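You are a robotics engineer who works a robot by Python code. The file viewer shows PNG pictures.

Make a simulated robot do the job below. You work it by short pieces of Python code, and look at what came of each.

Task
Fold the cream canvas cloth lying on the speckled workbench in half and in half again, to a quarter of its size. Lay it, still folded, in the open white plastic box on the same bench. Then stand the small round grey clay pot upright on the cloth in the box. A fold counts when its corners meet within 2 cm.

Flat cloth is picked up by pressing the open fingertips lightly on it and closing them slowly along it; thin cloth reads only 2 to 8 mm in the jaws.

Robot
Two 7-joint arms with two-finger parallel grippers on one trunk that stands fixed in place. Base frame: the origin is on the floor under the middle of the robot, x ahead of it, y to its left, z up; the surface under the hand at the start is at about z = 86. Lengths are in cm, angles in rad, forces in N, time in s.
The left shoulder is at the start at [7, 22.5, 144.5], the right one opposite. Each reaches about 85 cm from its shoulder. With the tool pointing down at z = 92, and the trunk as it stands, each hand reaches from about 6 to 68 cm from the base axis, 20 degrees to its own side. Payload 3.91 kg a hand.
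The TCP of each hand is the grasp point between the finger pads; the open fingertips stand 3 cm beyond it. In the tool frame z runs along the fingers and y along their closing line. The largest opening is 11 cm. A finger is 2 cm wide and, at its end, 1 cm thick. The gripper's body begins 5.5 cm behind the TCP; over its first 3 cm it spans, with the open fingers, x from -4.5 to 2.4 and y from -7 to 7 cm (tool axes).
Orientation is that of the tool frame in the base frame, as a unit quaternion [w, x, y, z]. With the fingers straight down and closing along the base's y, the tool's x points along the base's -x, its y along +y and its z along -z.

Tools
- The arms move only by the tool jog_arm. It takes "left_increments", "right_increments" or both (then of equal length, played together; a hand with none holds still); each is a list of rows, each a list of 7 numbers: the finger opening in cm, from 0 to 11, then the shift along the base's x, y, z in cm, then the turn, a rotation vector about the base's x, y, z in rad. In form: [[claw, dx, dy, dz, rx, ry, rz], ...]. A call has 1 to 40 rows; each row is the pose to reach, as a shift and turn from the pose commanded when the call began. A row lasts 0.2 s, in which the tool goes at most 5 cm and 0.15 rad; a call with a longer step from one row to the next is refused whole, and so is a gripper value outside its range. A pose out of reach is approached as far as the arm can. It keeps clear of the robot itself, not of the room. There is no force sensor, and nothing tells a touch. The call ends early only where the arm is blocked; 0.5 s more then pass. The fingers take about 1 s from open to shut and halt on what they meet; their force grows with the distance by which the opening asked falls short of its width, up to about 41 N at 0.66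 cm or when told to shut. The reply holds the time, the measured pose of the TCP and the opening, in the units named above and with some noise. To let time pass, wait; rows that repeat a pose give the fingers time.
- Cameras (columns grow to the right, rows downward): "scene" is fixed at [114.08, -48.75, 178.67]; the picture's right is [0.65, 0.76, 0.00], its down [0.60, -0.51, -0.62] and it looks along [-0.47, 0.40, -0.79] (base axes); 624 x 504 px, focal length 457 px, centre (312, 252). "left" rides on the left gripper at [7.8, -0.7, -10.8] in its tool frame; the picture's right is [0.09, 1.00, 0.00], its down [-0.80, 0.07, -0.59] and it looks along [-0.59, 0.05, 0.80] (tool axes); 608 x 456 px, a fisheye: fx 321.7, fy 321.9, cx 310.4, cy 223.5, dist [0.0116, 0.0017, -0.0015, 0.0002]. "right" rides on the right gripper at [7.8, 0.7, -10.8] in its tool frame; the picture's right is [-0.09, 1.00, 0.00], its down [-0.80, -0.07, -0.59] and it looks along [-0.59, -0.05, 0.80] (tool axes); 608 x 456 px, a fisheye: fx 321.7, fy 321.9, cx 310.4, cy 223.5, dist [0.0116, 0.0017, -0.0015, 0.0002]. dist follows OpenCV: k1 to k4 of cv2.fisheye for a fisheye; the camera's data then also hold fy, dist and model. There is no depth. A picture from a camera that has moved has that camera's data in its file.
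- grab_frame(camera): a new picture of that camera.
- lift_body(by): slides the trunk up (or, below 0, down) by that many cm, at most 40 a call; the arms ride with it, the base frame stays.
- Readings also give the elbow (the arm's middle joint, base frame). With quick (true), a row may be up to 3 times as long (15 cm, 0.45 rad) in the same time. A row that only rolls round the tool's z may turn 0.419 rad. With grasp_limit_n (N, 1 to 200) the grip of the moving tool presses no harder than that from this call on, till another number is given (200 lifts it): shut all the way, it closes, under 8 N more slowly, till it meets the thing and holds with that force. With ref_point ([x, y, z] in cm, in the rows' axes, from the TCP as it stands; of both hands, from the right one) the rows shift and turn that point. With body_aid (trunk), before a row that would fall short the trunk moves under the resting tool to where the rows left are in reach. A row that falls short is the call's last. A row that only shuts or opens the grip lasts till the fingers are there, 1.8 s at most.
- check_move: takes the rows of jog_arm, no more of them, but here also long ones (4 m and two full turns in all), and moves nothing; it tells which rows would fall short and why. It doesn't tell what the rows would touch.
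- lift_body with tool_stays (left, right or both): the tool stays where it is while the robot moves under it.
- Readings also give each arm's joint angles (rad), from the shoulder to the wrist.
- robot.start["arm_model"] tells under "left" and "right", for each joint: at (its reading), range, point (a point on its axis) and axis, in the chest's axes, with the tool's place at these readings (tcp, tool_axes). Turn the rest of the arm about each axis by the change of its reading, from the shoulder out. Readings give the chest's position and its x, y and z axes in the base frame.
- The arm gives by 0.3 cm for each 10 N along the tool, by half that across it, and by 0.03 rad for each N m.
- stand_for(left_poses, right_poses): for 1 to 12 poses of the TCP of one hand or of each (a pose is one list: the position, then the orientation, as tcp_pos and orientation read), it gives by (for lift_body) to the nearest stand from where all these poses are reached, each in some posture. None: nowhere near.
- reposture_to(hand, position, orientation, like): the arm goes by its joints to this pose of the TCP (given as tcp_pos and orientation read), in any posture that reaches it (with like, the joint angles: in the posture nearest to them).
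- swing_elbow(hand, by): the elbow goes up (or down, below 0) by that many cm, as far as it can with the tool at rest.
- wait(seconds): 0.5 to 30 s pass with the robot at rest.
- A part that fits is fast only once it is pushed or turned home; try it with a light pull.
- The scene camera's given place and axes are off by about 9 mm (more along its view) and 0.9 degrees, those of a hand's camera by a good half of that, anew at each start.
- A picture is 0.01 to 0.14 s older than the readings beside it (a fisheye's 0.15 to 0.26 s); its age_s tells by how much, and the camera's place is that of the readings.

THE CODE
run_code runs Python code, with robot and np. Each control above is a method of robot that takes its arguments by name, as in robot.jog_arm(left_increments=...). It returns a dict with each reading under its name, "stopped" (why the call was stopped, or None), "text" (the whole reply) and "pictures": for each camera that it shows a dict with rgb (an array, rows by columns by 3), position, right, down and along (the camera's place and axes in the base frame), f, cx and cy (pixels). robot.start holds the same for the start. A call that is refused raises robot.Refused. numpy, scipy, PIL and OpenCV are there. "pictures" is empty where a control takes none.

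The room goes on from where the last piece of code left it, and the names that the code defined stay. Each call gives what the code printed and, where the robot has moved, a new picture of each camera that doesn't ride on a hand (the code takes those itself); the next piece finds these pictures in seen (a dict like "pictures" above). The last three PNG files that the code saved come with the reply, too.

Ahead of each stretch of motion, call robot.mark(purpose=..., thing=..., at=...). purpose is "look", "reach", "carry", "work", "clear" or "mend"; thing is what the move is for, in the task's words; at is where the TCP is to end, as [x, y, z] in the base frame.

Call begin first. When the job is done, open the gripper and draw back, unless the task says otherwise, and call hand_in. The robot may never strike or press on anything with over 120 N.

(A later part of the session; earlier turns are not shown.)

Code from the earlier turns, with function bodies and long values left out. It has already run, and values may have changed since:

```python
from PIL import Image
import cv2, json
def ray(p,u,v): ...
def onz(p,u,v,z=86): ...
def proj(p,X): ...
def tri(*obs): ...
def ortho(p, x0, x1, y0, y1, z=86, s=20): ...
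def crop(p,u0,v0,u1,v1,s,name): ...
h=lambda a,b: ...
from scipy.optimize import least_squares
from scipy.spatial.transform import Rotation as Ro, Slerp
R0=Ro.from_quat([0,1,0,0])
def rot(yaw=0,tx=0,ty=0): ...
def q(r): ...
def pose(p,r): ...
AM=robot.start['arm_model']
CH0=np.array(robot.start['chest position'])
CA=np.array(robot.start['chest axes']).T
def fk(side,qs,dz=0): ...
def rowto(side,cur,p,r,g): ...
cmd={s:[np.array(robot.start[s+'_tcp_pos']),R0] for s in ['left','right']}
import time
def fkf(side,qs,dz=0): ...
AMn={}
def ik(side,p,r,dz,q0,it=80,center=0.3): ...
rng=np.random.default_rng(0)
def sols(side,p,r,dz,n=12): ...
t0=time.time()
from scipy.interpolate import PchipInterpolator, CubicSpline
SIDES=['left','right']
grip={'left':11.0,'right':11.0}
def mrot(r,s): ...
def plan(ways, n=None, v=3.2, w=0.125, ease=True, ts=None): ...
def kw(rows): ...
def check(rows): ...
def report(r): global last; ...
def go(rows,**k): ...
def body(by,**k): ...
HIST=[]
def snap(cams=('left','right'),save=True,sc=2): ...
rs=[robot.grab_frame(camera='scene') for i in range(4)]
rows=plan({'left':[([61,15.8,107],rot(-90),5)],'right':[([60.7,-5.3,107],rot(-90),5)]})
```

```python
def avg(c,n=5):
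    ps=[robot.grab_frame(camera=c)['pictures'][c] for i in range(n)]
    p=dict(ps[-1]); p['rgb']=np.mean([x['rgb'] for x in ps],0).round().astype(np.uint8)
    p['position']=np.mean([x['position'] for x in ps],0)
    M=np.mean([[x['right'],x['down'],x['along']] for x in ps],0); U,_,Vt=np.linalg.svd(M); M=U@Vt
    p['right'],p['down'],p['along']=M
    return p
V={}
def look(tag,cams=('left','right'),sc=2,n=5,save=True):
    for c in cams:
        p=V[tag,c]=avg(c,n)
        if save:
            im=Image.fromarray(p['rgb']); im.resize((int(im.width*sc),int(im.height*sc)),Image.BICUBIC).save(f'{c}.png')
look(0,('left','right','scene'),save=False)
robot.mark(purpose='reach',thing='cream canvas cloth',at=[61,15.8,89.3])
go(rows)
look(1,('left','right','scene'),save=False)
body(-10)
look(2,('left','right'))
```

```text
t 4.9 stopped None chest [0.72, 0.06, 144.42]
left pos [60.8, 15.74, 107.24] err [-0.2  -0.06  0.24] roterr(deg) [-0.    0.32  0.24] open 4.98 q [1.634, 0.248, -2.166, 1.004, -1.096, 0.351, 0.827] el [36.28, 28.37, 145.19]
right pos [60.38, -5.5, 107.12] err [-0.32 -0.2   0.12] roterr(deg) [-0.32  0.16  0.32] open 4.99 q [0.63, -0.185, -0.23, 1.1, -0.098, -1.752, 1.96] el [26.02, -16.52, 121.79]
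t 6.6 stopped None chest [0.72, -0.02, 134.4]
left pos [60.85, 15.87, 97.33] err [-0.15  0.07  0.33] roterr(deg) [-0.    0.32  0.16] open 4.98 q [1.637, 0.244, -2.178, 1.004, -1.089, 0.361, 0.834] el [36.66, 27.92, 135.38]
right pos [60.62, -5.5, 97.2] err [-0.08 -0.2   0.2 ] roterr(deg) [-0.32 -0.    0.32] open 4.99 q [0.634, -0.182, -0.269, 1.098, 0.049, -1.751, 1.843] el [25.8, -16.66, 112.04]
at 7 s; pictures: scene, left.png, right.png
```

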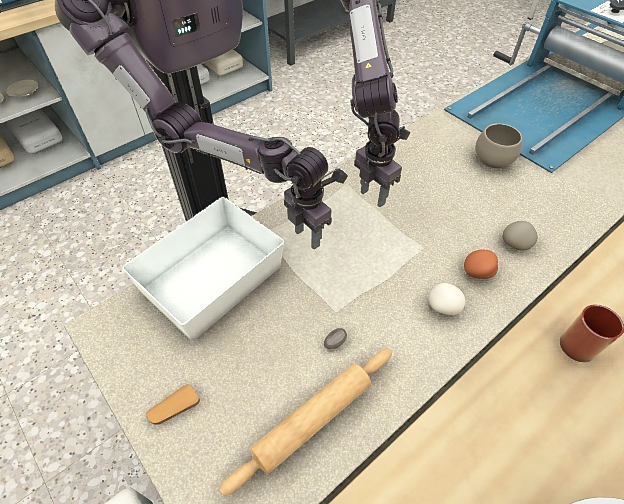

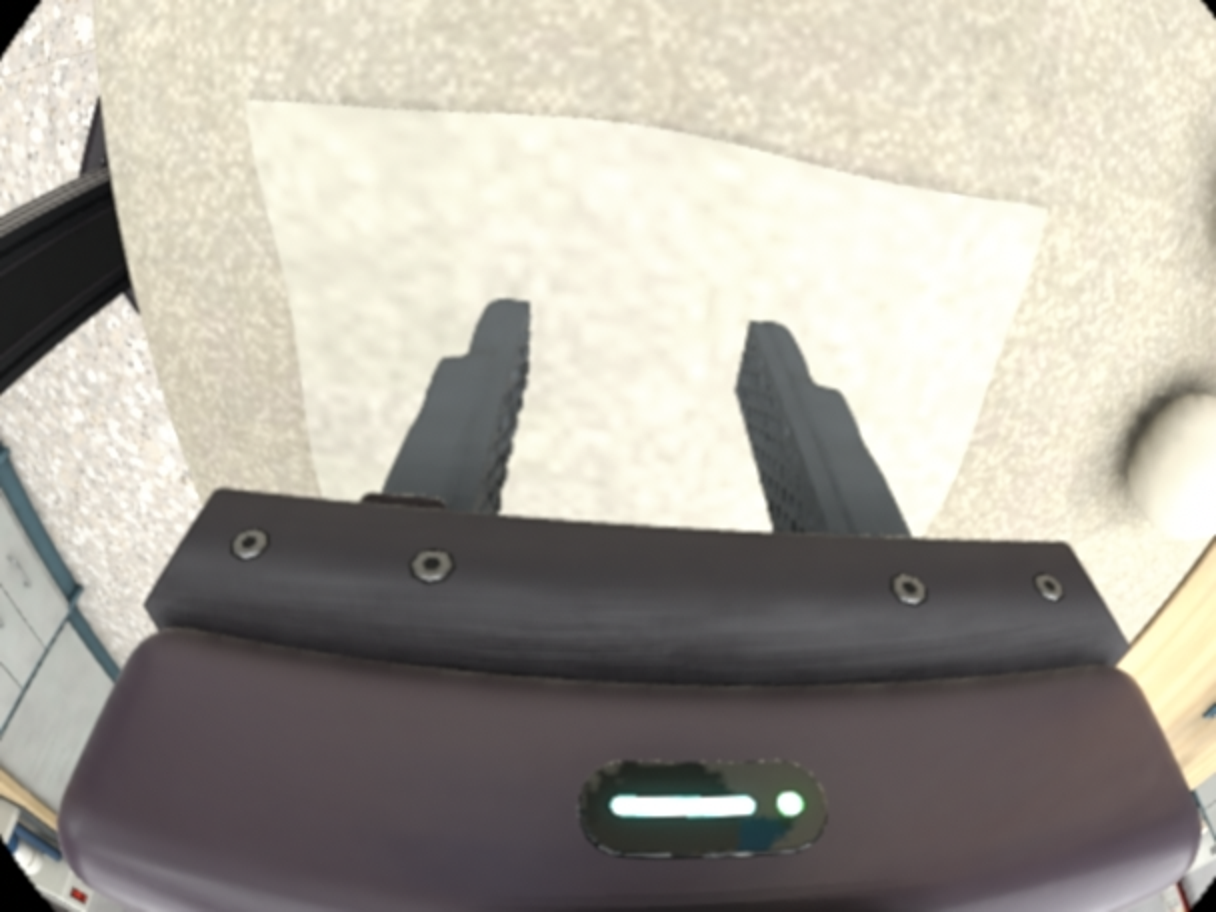

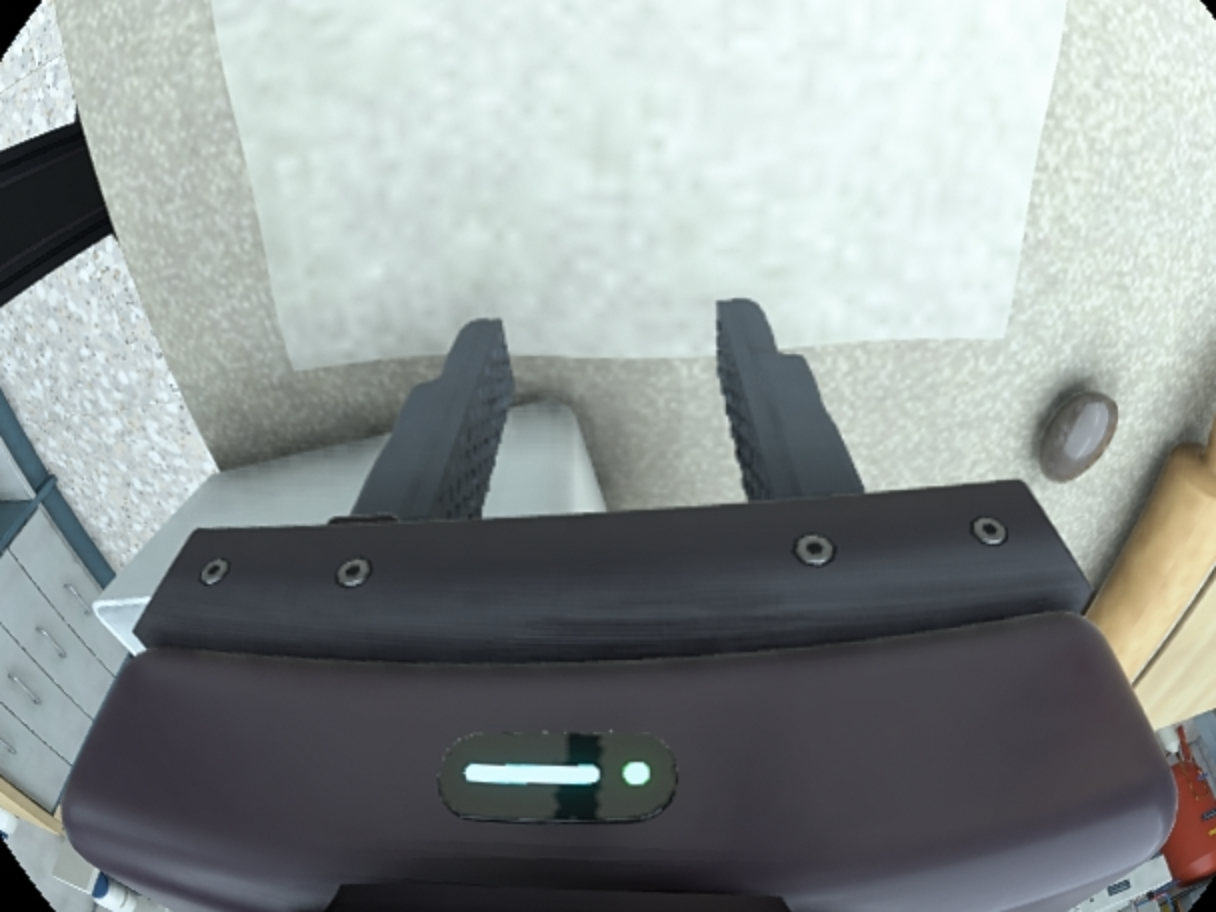

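```python
def orth_raw(p,x0,x1,y0,y1,z,s):
    xs=x1-np.arange(int((x1-x0)*s))/s; ys=y1-np.arange(int((y1-y0)*s))/s
    Xg,Yg=np.meshgrid(xs,ys,indexing='ij')
    uv=proj(p,np.stack([Xg.ravel(),Yg.ravel(),np.full(Xg.size,z)],1)).reshape(*Xg.shape,2).astype(np.float32)
    g=cv2.cvtColor(np.ascontiguousarray(p['rgb']),cv2.COLOR_RGB2GRAY).astype(np.float32)
    m=np.ones(g.shape,np.uint8); m[g<130]=0
    if p.get('model')=='fisheye': m[240:]=0
    m=cv2.erode(m,np.ones((5,5),np.uint8))
    im=cv2.remap(g,uv[...,0],uv[...,1],cv2.INTER_CUBIC); mm=cv2.remap(m,uv[...,0],uv[...,1],cv2.INTER_NEAREST)
    im=cv2.GaussianBlur(im,(0,0),0.12*s)-cv2.GaussianBlur(im,(0,0),0.6*s)
    return im,mm
def match(pa,pb,z=86.3,s=10,hw=22,sr=24,box=(36,95,-45,60),step=25,th=0.55):
    x0,x1,y0,y1=box
    A,ma=orth_raw(pa,*box,z,s); B,mb=orth_raw(pb,*box,z,s); out=[]
    for i in range(hw+sr,A.shape[0]-hw-sr,step):
        for j in range(hw+sr,A.shape[1]-hw-sr,step):
            if not ma[i-hw:i+hw+1,j-hw:j+hw+1].all() or not mb[i-hw:i+hw+1,j-hw:j+hw+1].all(): continue
            c=cv2.matchTemplate(B[i-hw-sr:i+hw+sr+1,j-hw-sr:j+hw+sr+1],A[i-hw:i+hw+1,j-hw:j+hw+1],cv2.TM_CCOEFF_NORMED)
            a,b=np.unravel_index(c.argmax(),c.shape)
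            if c[a,b]<th or a in(0,2*sr) or b in(0,2*sr): continue
            c2=c.copy(); c2[max(a-4,0):a+5,max(b-4,0):b+5]=-1
            if c2.max()>0.75*c[a,b]: continue
            da=.5*(c[a-1,b]-c[a+1,b])/(c[a-1,b]-2*c[a,b]+c[a+1,b]); db=.5*(c[a,b-1]-c[a,b+1])/(c[a,b-1]-2*c[a,b]+c[a,b+1])
            Xa=[x1-i/s,y1-j/s,z]; Xb=[x1-(i+a+da-sr)/s,y1-(j+b+db-sr)/s,z]
            out.append((proj(pa,Xa)[0],proj(pb,Xb)[0],Xa,np.array(Xb)-Xa))
    return out
keys=[k for k in V if k!=(1,'scene')]
MT={}
for i,a in enumerate(keys):
    for b in keys[i+1:]:
        m=match(V[a],V[b])
        if len(m)>2: MT[a,b]=m; print(a,b,len(m),np.median([x[3] for x in m],0))
```

```text
(0, 'left') (0, 'right') 118 [ 0.13 -0.13  0.  ]
(0, 'left') (0, 'scene') 248 [0.72 1.27 0.  ]
(0, 'left') (1, 'left') 39 [1.14 0.99 0.  ]
(0, 'left') (1, 'right') 51 [0.73 0.72 0.  ]
(0, 'left') (2, 'left') 25 [1.08 0.73 0.  ]
(0, 'left') (2, 'right') 36 [0.7  0.61 0.  ]
(0, 'right') (0, 'scene') 191 [0.62 1.32 0.  ]
(0, 'right') (1, 'left') 52 [1.1  1.16 0.  ]
(0, 'right') (1, 'right') 38 [0.51 0.82 0.  ]
(0, 'right') (2, 'left') 29 [0.97 0.89 0.  ]
(0, 'right') (2, 'right') 29 [0.43 0.75 0.  ]
(0, 'scene') (1, 'left') 112 [ 0.41 -0.2   0.  ]
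(0, 'scene') (1, 'right') 87 [-0.05 -0.31  0.  ]
(0, 'scene') (2, 'left') 65 [ 0.29 -0.47  0.  ]
(0, 'scene') (2, 'right') 57 [-0.06 -0.48  0.  ]
(1, 'left') (1, 'right') 5 [-0.31 -0.64  0.  ]
(1, 'left') (2, 'left') 67 [-0.12 -0.22  0.  ]
(1, 'left') (2, 'right') 3 [ 0.06 -0.81  0.  ]
(1, 'right') (2, 'right') 64 [-0.01 -0.08  0.  ]
at 7 s; pictures: none, as the robot has not moved
```

```python
def corr(p,e):
    # e: shift (3, camera axes) and turn (3, camera axes)
    M=np.array([p['right'],p['down'],p['along']]).T
    o=dict(p); o['position']=np.array(p['position'])+M@e[:3]
    M2=M@Ro.from_rotvec(e[3:]).as_matrix(); o['right'],o['down'],o['along']=M2.T
    return o
def rays(p,uv):
    uv=np.atleast_2d(uv); M=np.array([p['right'],p['down'],p['along']])
    if p.get('model')=='fisheye':
        xd=(uv[:,0]-p['cx'])/p['f']; yd=(uv[:,1]-p['cy'])/p['fy']; td=np.hypot(xd,yd); k=p['dist']; t=td
        for i in range(6): t=td/(1+k[0]*t**2+k[1]*t**4+k[2]*t**6+k[3]*t**8)
        s=np.sin(t)/np.maximum(td,1e-9); d=np.stack([xd*s,yd*s,np.cos(t)],1)
    else: d=np.stack([(uv[:,0]-p['cx'])/p['f'],(uv[:,1]-p['cy'])/p['f'],np.ones(len(uv))],1)
    return d@M
def onzs(p,uv,z):
    d=rays(p,uv); return p['position']+d*((z-p['position'][2])/d[:,2])[:,None]
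CI={'left':0,'right':1,'scene':2}
def solve(MT):
    vk=sorted({k for ab in MT for k in ab if k[1]!='scene'},key=str)
    D={k:(np.array([x[0] for x in m]),np.array([x[1] for x in m]),np.array([x[2] for x in m])) for k,m in MT.items()}
    def cam(x,k):
        p=corr(V[k],x[6*CI[k[1]]:6*CI[k[1]]+6])
        if k in vk: i=19+6*vk.index(k); p=corr(p,x[i:i+6])
        return p
    def f(x):
        res=[]; C={k:cam(x,k) for ab in MT for k in ab}
        for (a,b),(ua,ub,X) in D.items():
            z=x[18]+0.15*((X[:,0]>46)&(X[:,0]<76)&(X[:,1]>-10)&(X[:,1]<20)&(a[0] in (0,1,2))&(b[0] in (0,1,2)))
            r_=(onzs(C[a],ua,z)-onzs(C[b],ub,z))[:,:2].ravel()/0.12
            res.append(r_/np.sqrt(np.sqrt(1+r_**2)))
        res.append(x[:12]/np.tile([.3,.3,.3,.006,.006,.006],2)); res.append(x[12:18]/[.6,.6,.9,.01,.01,.01])
        res.append(x[19:]/np.tile([.07,.07,.07,.002,.002,.002],len(vk)))
        return np.concatenate(res)
    x0=np.zeros(19+6*len(vk)); x0[18]=86.3
    s=least_squares(f,x0,x_scale='jac'); cov=np.linalg.inv(s.jac.T@s.jac)
    print('rms',np.sqrt(np.mean(s.fun**2))*.12,'z',s.x[18],'+-',np.sqrt(cov[18,18]))
    for c,i in CI.items(): print(c,s.x[6*i:6*i+3],np.degrees(s.x[6*i+3:6*i+6]),'+-',np.sqrt(np.diag(cov))[6*i:6*i+3])
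    print(s.x[19:].reshape(-1,6)*[1,1,1,57,57,57])
    return s.x,{k:cam(s.x,k) for ab in MT for k in ab}
X,C=solve(MT)
E={c:X[6*i:6*i+6] for c,i in CI.items()}; ZT=X[18]
def cc(k): return corr(V[k],E[k[1]])
zc=ZT+.15
print('L2',onz(C[2,'left'],*h(248,100),zc),onz(C[2,'left'],*h(1049,210),zc))
print('R2',onz(C[2,'right'],*h(295,370),zc),onz(C[2,'right'],*h(1005,338),zc))
print('L0',[onz(C[0,'left'],*h(*q_),zc) for q_ in [(454,47),(452,474),(134,446),(56,94)]])
print('S0',[onz(C[0,'scene'],*h(*q_),zc) for q_ in [(696,367),(848,495),(673,625)]])
for s,pts in [('left',[(529,302),(749,321)]),('right',[(501,318),(716,300)])]:
    tp=np.array(last[s+'_tcp_pos']); print(s,'tips',[onz(C[2,s],*h(*q_),tp[2]-3)-tp for q_ in pts],'raw',[onz(V[2,s],*h(*q_),tp[2]-3)-tp for q_ in pts])
print('box far left rim',tri((C[0,'scene'],*h(567,482)),(C[0,'right'],*h(668,166))))
print('box far right rim',tri((C[0,'scene'],*h(366,648)),(C[0,'right'],*h(160,329))))
Image.fromarray(ortho(C[2,'left'],40,82,-15,26,zc,s=20)).save('oL.png')
Image.fromarray(ortho(C[2,'right'],40,82,-15,26,zc,s=20)).save('oR.png')
```

```text
rms 0.037008459716910004 z 86.0101097960101 +- 0.22117882625098545
left [-0.29  0.49  0.44] [-0.27  0.16 -0.  ] +- [0.07 0.14 0.17]
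right [0.5  0.51 0.07] [-0.16 -0.59  0.06] +- [0.06 0.13 0.17]
scene [-0.39  1.    0.22] [ 0.04 -0.13 -0.27] +- [0.21 0.16 0.29]
[[ 0.06  0.01  0.01  0.07  0.14 -0.05]
 [-0.01 -0.    0.04 -0.01 -0.04 -0.02]
 [-0.09  0.03  0.07 -0.14 -0.07  0.01]
 [ 0.05  0.01  0.06 -0.03  0.03  0.03]
 [ 0.01 -0.01 -0.06  0.04 -0.04  0.04]
 [-0.02  0.02 -0.09  0.02 -0.05 -0.  ]]
L2 [46.72 20.77 86.16] [76.97 19.82 86.16]
R2 [46.26 -9.42 86.16] [ 76.63 -10.37  86.16]
L0 [array([46.67, 20.78, 86.16]), array([76.75, 19.78, 86.16]), array([ 76.75, -10.65,  86.16]), array([46.24, -9.3 , 86.16])]
S0 [array([46.84, 21.05, 86.16]), array([76.77, 19.86, 86.16]), array([ 76.59, -10.2 ,  86.16])]
left tips [array([-2.52,  0.88, -3.  ]), array([ 2.68,  0.91, -3.  ])] raw [array([-2.33,  1.56, -3.  ]), array([ 2.87,  1.59, -3.  ])]
right tips [array([-2.68,  0.91, -3.  ]), array([ 2.48,  0.92, -3.  ])] raw [array([-2.88,  1.52, -3.  ]), array([ 2.16,  1.55, -3.  ])]
box far left rim (array([ 58.6 , -11.01,  96.07]), [0.07, 0.07])
box far right rim (array([ 62.63, -39.87,  95.81]), [0.15, 0.15])
at 7 s; pictures: oL.png, oR.png
```

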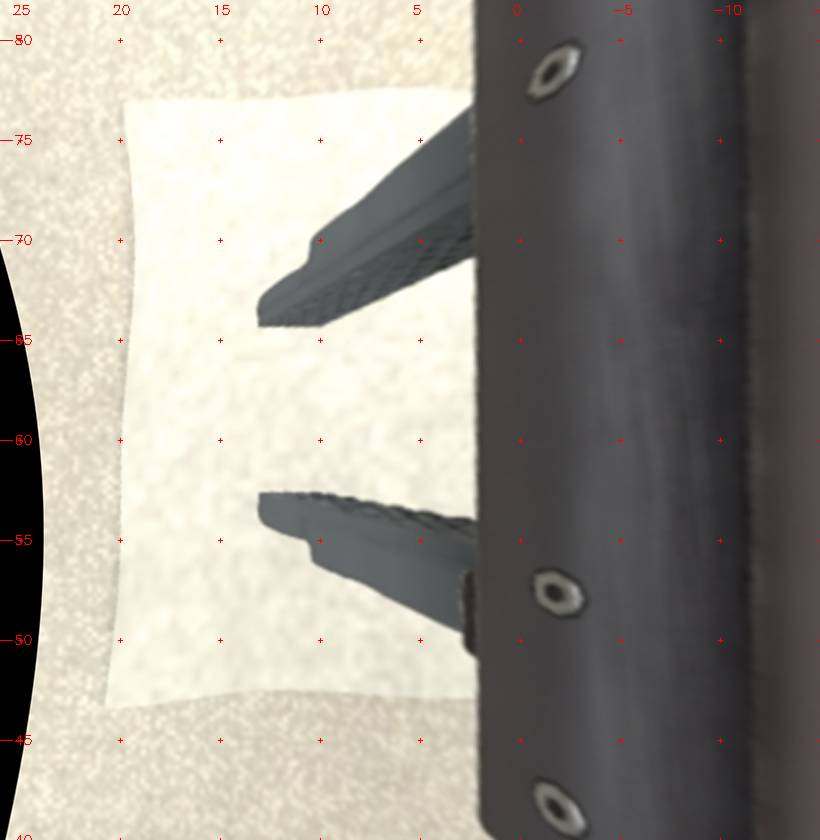

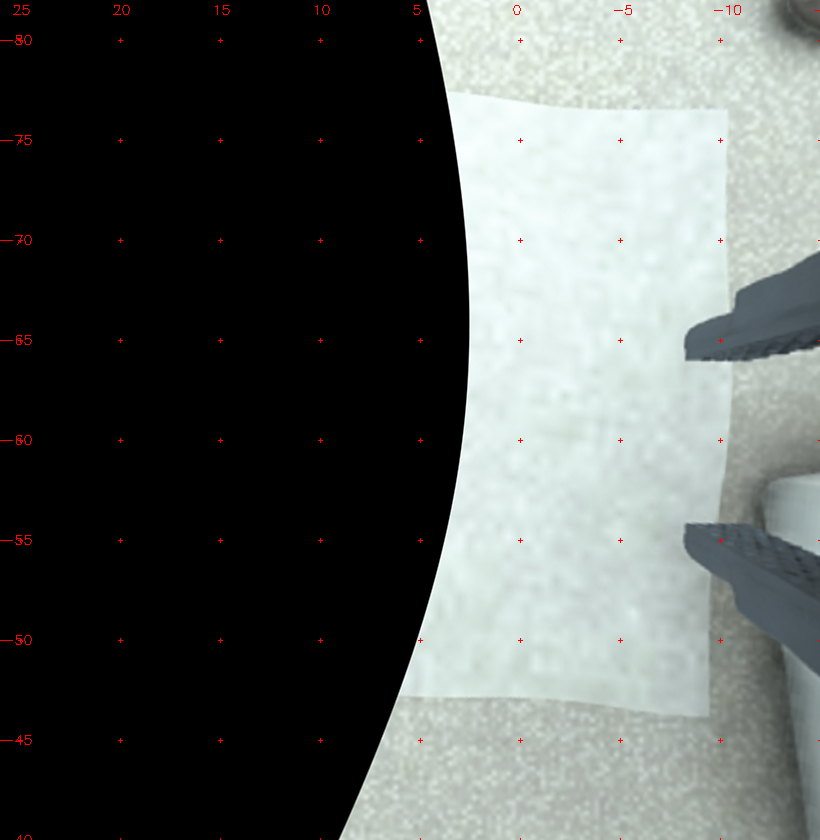

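```python
ims=[]
for s,boxes in [('left',[(0,190,140),(0,420,160),(2,248,140),(2,362,152)]),('right',[(0,178,158),(0,408,138),(2,234,150),(2,348,140)])]:
    row=[]
    for t,u,v in boxes:
        a=cv2.resize(V[t,s]['rgb'][v:v+25,u:u+25],None,fx=12,fy=12,interpolation=cv2.INTER_CUBIC); row.append(a)
    ims.append(np.hstack(row))
Image.fromarray(np.vstack(ims)).save('a.png')
def tcp_from_cam(p,s):
    # tool pose from an uncorrected hand picture
    sg=1 if s=='left' else -1
    return p['position'],np.array([p['right'],p['down'],p['along']])
for s,a,b in [('left',[(403,296),(866,338)],[(529,302),(749,321)]),('right',[(387,333),(839,294)],[(501,318),(716,300)])]:
    z0=C[0,s]['position'][2]-V[0,s]['position'][2]
    for t,pts in [(0,a),(2,b)]:
        zz=V[t,s]['position'][2]-13.8
        P_=[onz(C[t,s],*h(*q_),zz) for q_ in pts]; print(s,t,np.linalg.norm(P_[0]-P_[1]),V[t,s]['position'],z0)
```

```text
left 0 11.315057016804039 [ 44.92  30.   123.47] -0.072541285186702
left 2 5.218795707635782 [ 60.17  23.61 108.07] -0.072541285186702
right 0 11.216552997104142 [ 52.31 -12.57 123.45] 0.2072246268401159
right 2 5.227586285168579 [ 61.1    2.19 107.83] 0.2072246268401159
at 7 s; pictures: a.png
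```

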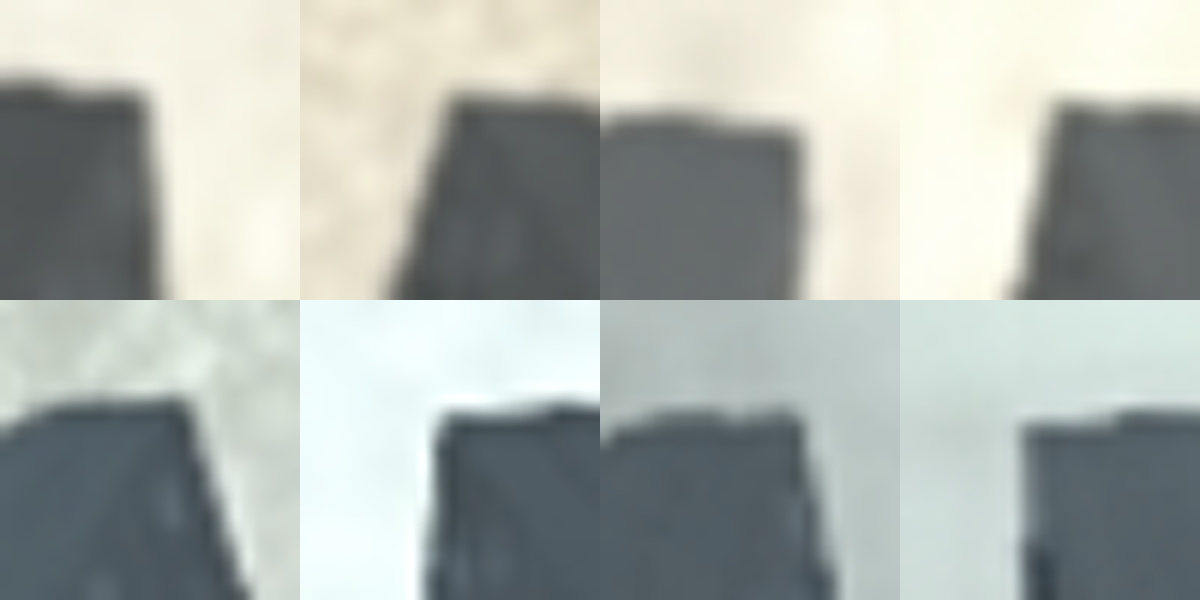

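```python
RL=rot(-90,0,-0.3); RR=rot(-90,0.3,-0.1)
rows=plan({'left':[([62.17,15.8,90.5],RL,5),([62.17,15.8,88.7],RL,5)],'right':[([61.6,-5.2,90.6],RR,5),([61.6,-5.2,88.8],RR,5)]},ts=[3,3])
print(rows['left'][:,3])
if 'every row' in check(rows):
    go(rows)
    look(3)
    print(V[3,'left']['position'],V[3,'right']['position'])
```

```text
[-1.24 -3.39 -5.4  -6.63 -7.46 -8.06 -8.28 -8.3 ]
8 rows: every row is in reach
t 8.6 stopped None chest [0.56, 0.04, 134.47]
left pos [62.1, 15.86, 89.05] err [-0.07  0.06  0.35] roterr(deg) [ 0.08  0.06 -0.32] open 4.98 q [1.424, 0.093, -2.251, 0.67, -0.979, 0.412, 0.754] el [36.72, 23.87, 128.97]
right pos [61.41, -5.34, 89.07] err [-0.19 -0.14  0.27] roterr(deg) [-0.3  -0.06  0.32] open 4.99 q [0.67, -0.201, -0.243, 0.81, 0.061, -1.497, 1.822] el [26.53, -15.93, 112.78]
[61.34 23.52 99.93] [61.97  2.28 99.91]
at 9 s; pictures: scene, left.png, right.png
```

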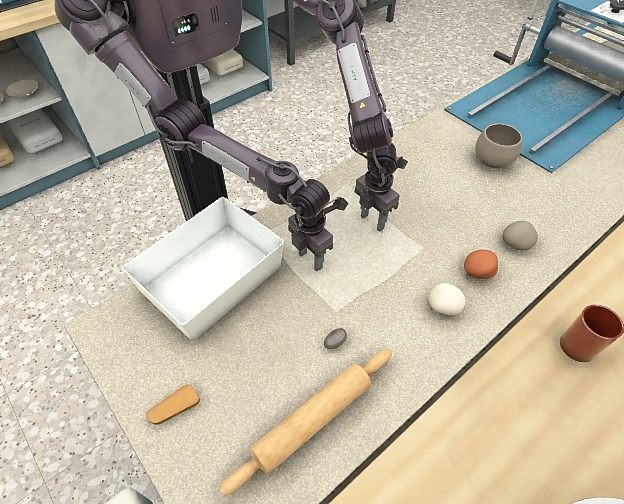

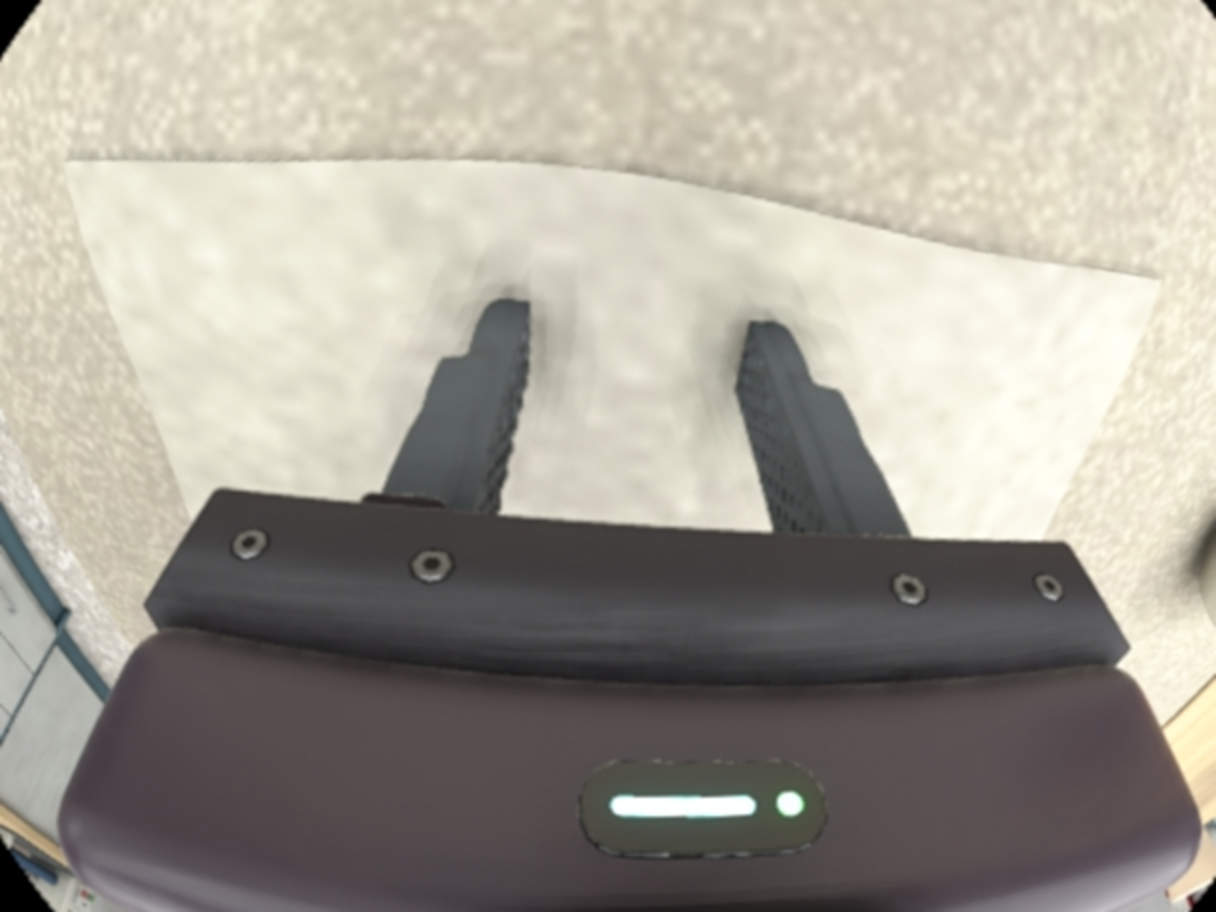

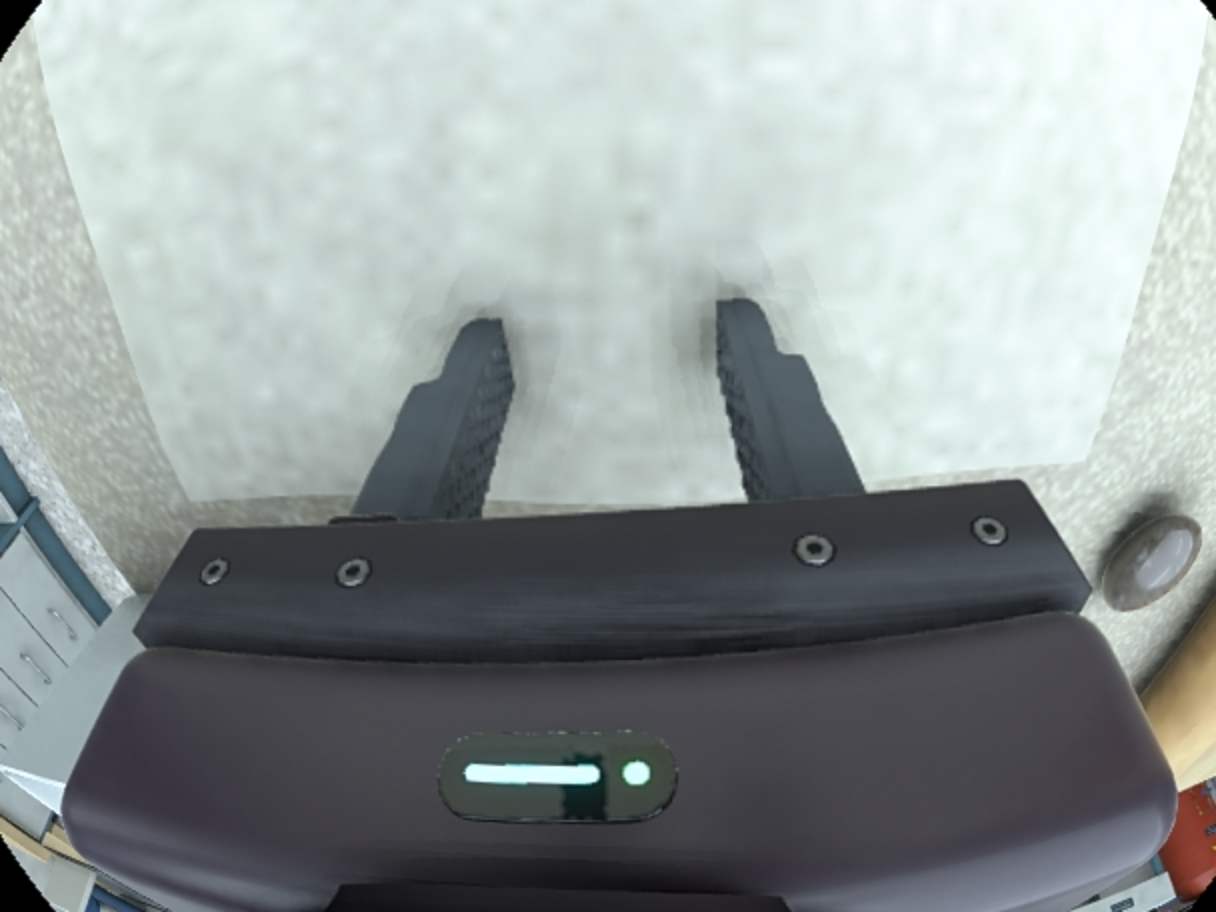

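```python
go({'left':np.array([[5,0,0,-0.17,0,0,0]]),'right':np.array([[5,0,0,-0.15,0,0,0]])})
look(4,save=False)
print(V[4,'left']['position'],V[4,'right']['position'])
for s in SIDES:
    m=match(V[3,s],V[4,s],z=86.1,th=.7); 
    A=np.array([x[2] for x in m]); 
    pa=V[3,s]; pb=dict(pa)
    ua=np.array([x[0] for x in m]); ub=np.array([x[1] for x in m])
    Xw=onzs(pa,ua,86.1)
    f=least_squares(lambda e:(proj(corr(pa,e),Xw)-ub).ravel(),np.zeros(6),loss='soft_l1',f_scale=.2)
    pc=corr(pa,f.x); print(s,len(m),np.round(pc['position']-pa['position'],3).tolist(),np.degrees(f.x[3:]))
```

```text
t 9.1 stopped None chest [0.44, 0.07, 134.5]
left pos [62.1, 15.87, 89.05] err [-0.07  0.07  0.52] roterr(deg) [-0.08  0.06 -0.32] open 4.98 q [1.422, 0.089, -2.253, 0.661, -0.977, 0.417, 0.752] el [36.85, 23.6, 129.11]
right pos [61.41, -5.33, 89.06] err [-0.19 -0.13  0.41] roterr(deg) [-0.3  -0.06  0.32] open 4.99 q [0.674, -0.202, -0.241, 0.803, 0.061, -1.494, 1.82] el [26.77, -16.03, 112.57]
[61.35 23.54 99.93] [61.96  2.28 99.9 ]
left 17 [0.004, -0.004, -0.001] [ 0.02 -0.   -0.01]
right 24 [0.024, -0.025, -0.002] [ 0.09 -0.06 -0.04]
at 9 s; pictures: scene
```

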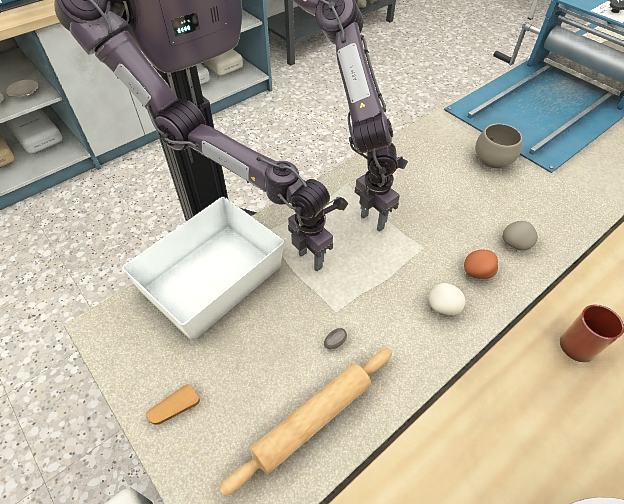

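```python
robot.mark(purpose='work',thing='cream canvas cloth',at=[62.1,15.9,89.05])
a=np.array([[g,0,0,0,0,0,0] for g in np.linspace(4.5,0,10)])
go({'left':a,'right':a.copy()})
look(5)
```

```text
t 13.7 stopped None chest [0.43, 0.08, 134.49]
left pos [62.23, 15.66, 89.2] err [ 0.06 -0.14  0.67] roterr(deg) [-0.08  0.06 -0.32] open 0.0 q [1.419, 0.086, -2.255, 0.651, -0.977, 0.422, 0.747] el [36.68, 23.67, 128.73]
right pos [61.46, -5.35, 89.06] err [-0.14 -0.15  0.41] roterr(deg) [-0.06 -0.31  0.24] open 0.22 q [0.672, -0.202, -0.237, 0.805, 0.061, -1.492, 1.815] el [26.77, -16.03, 112.57]
at 14 s; pictures: scene, left.png, right.png
```

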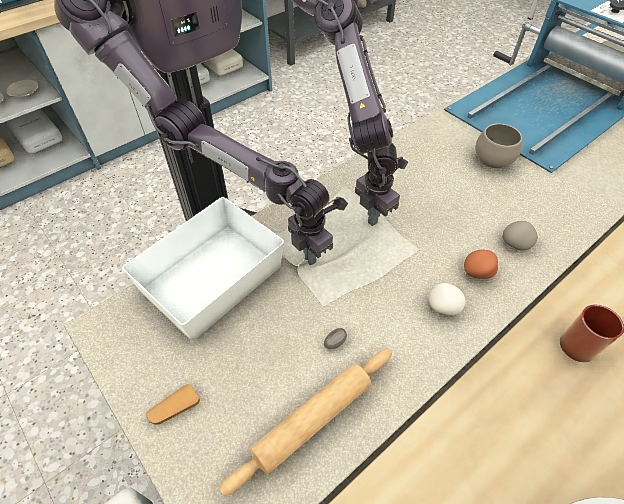

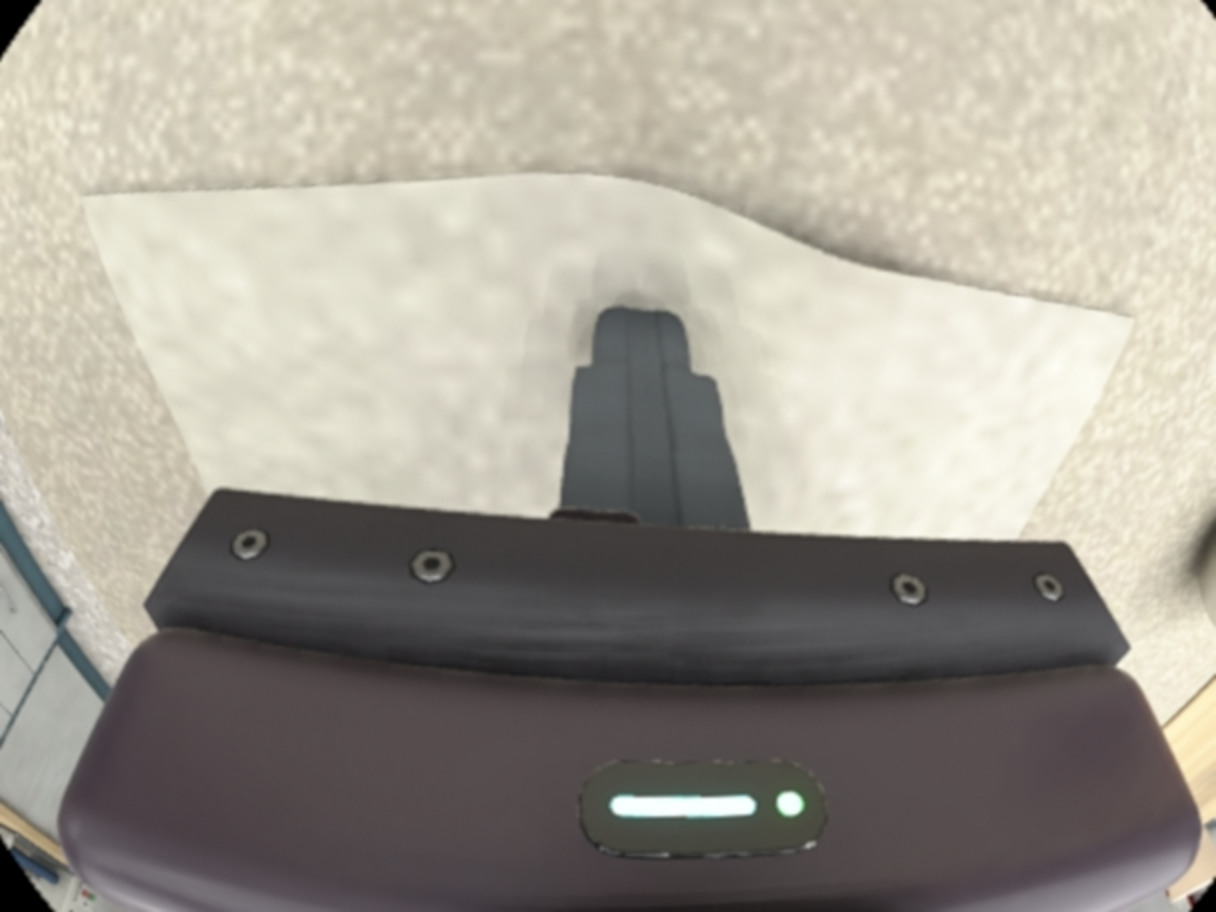

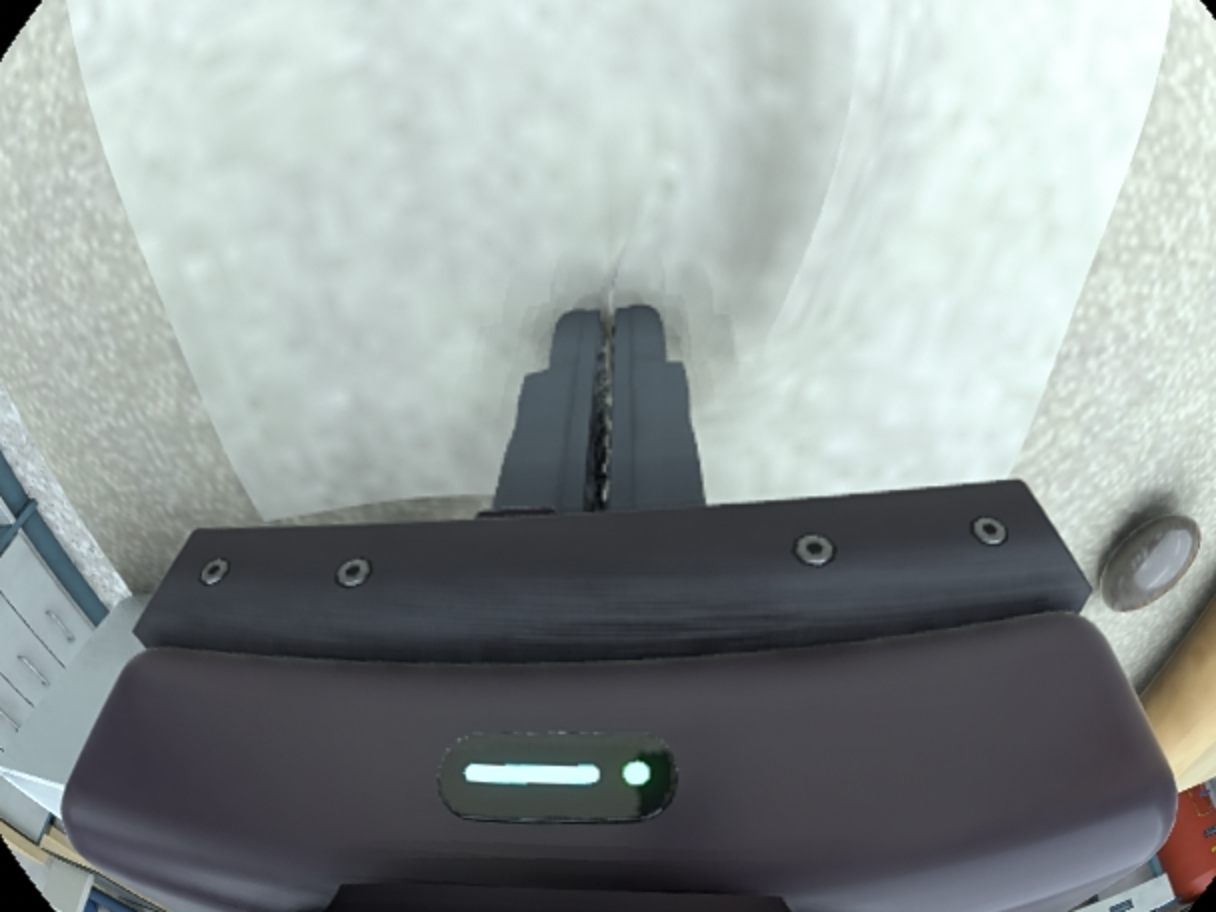

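```python
look(5,('scene',),save=False)
crop(V[5,'scene'],265,170,435,320,7,'a.png')
zc=86.1
print('L4',onz(cc((4,'left')),*h(66,161),zc),onz(cc((4,'left')),*h(1160,281),zc))
print('L5',onz(cc((5,'left')),*h(82,196),zc),onz(cc((5,'left')),*h(1133,318),zc))
print('R4',onz(cc((4,'right')),*h(190,501),zc),onz(cc((4,'right')),*h(1086,461),zc))
print('R5',onz(cc((5,'right')),*h(263,521),zc),onz(cc((5,'right')),*h(1005,482),zc))
Image.fromarray(np.hstack([ortho(cc((5,'left')),42,80,4,24,zc,s=22),ortho(cc((5,'right')),42,80,-15,6,zc,s=22)])).save('oL.png')
Image.fromarray(ortho(cc((5,'scene')),40,82,-18,28,zc,s=20)).save('oS.png')
```

```text
L4 [46.76 20.78 86.1 ] [77.   19.82 86.1 ]
L5 [47.35 19.69 86.1 ] [76.64 18.46 86.1 ]
R4 [46.31 -9.52 86.1 ] [ 76.75 -10.48  86.1 ]
R5 [ 49.05 -10.6   86.1 ] [ 73.76 -11.13  86.1 ]
at 14 s; pictures: a.png, oL.png, oS.png
```

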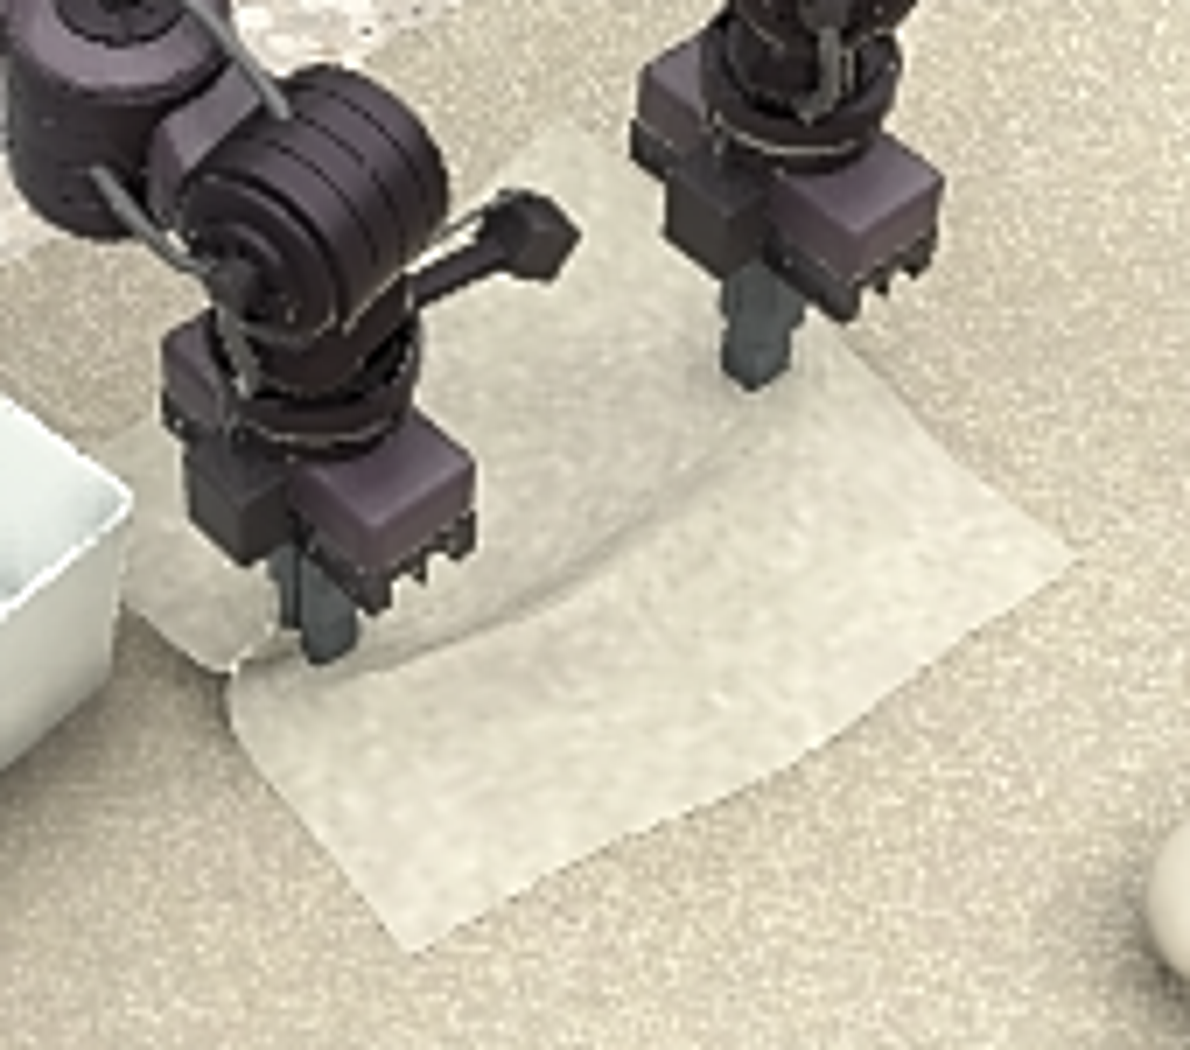

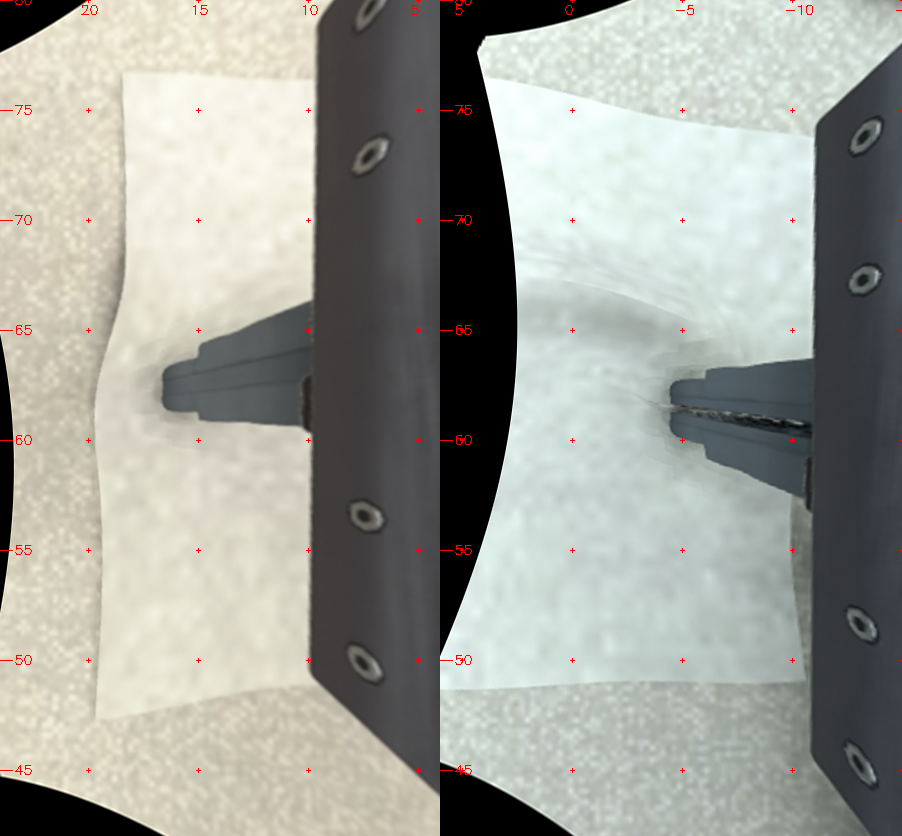

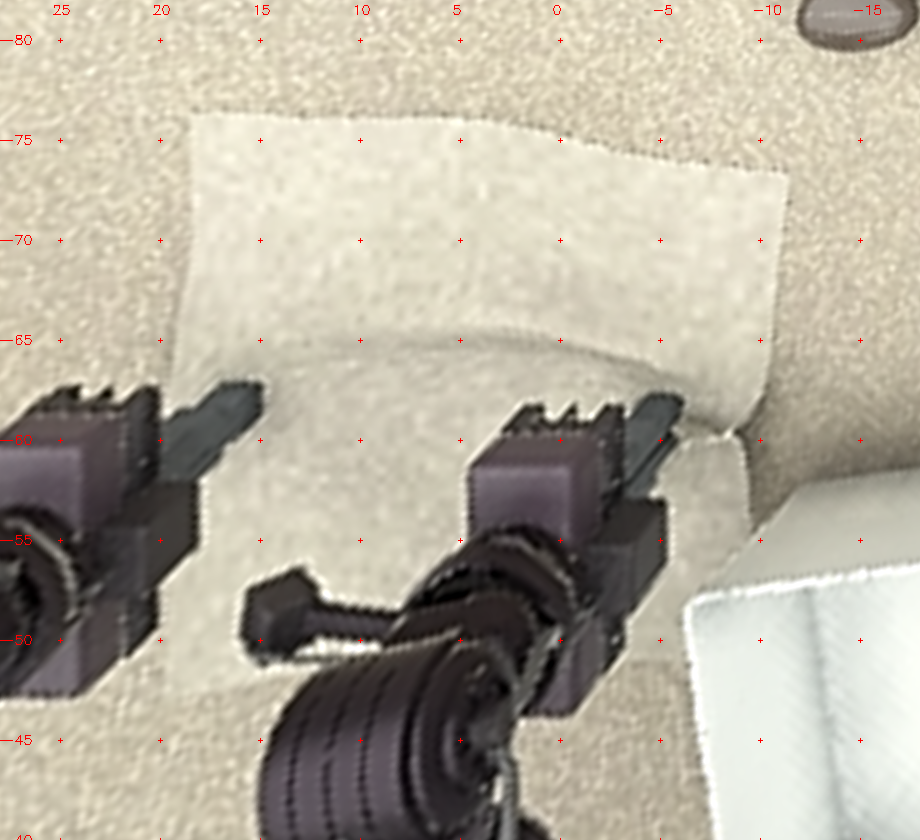

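```python
def enh(rgb,lo,hi):
    g=rgb.astype(np.float32).mean(2); return np.clip((g-lo)/(hi-lo)*255,0,255).astype(np.uint8)
pr=avg('right',12); pl=avg('left',12)
Image.fromarray(cv2.resize(enh(pr['rgb'][0:260,200:480],150,250),None,fx=4,fy=4,interpolation=cv2.INTER_CUBIC)).save('a.png')
Image.fromarray(cv2.resize(enh(pl['rgb'][60:270,150:480],170,245),None,fx=4,fy=4,interpolation=cv2.INTER_CUBIC)).save('b.png')
ps=avg('scene',12)
Image.fromarray(cv2.resize(ps['rgb'][230:290,280:350],None,fx=15,fy=15,interpolation=cv2.INTER_CUBIC)).save('c.png')
```

```text
at 14 s; pictures: a.png, b.png, c.png
```

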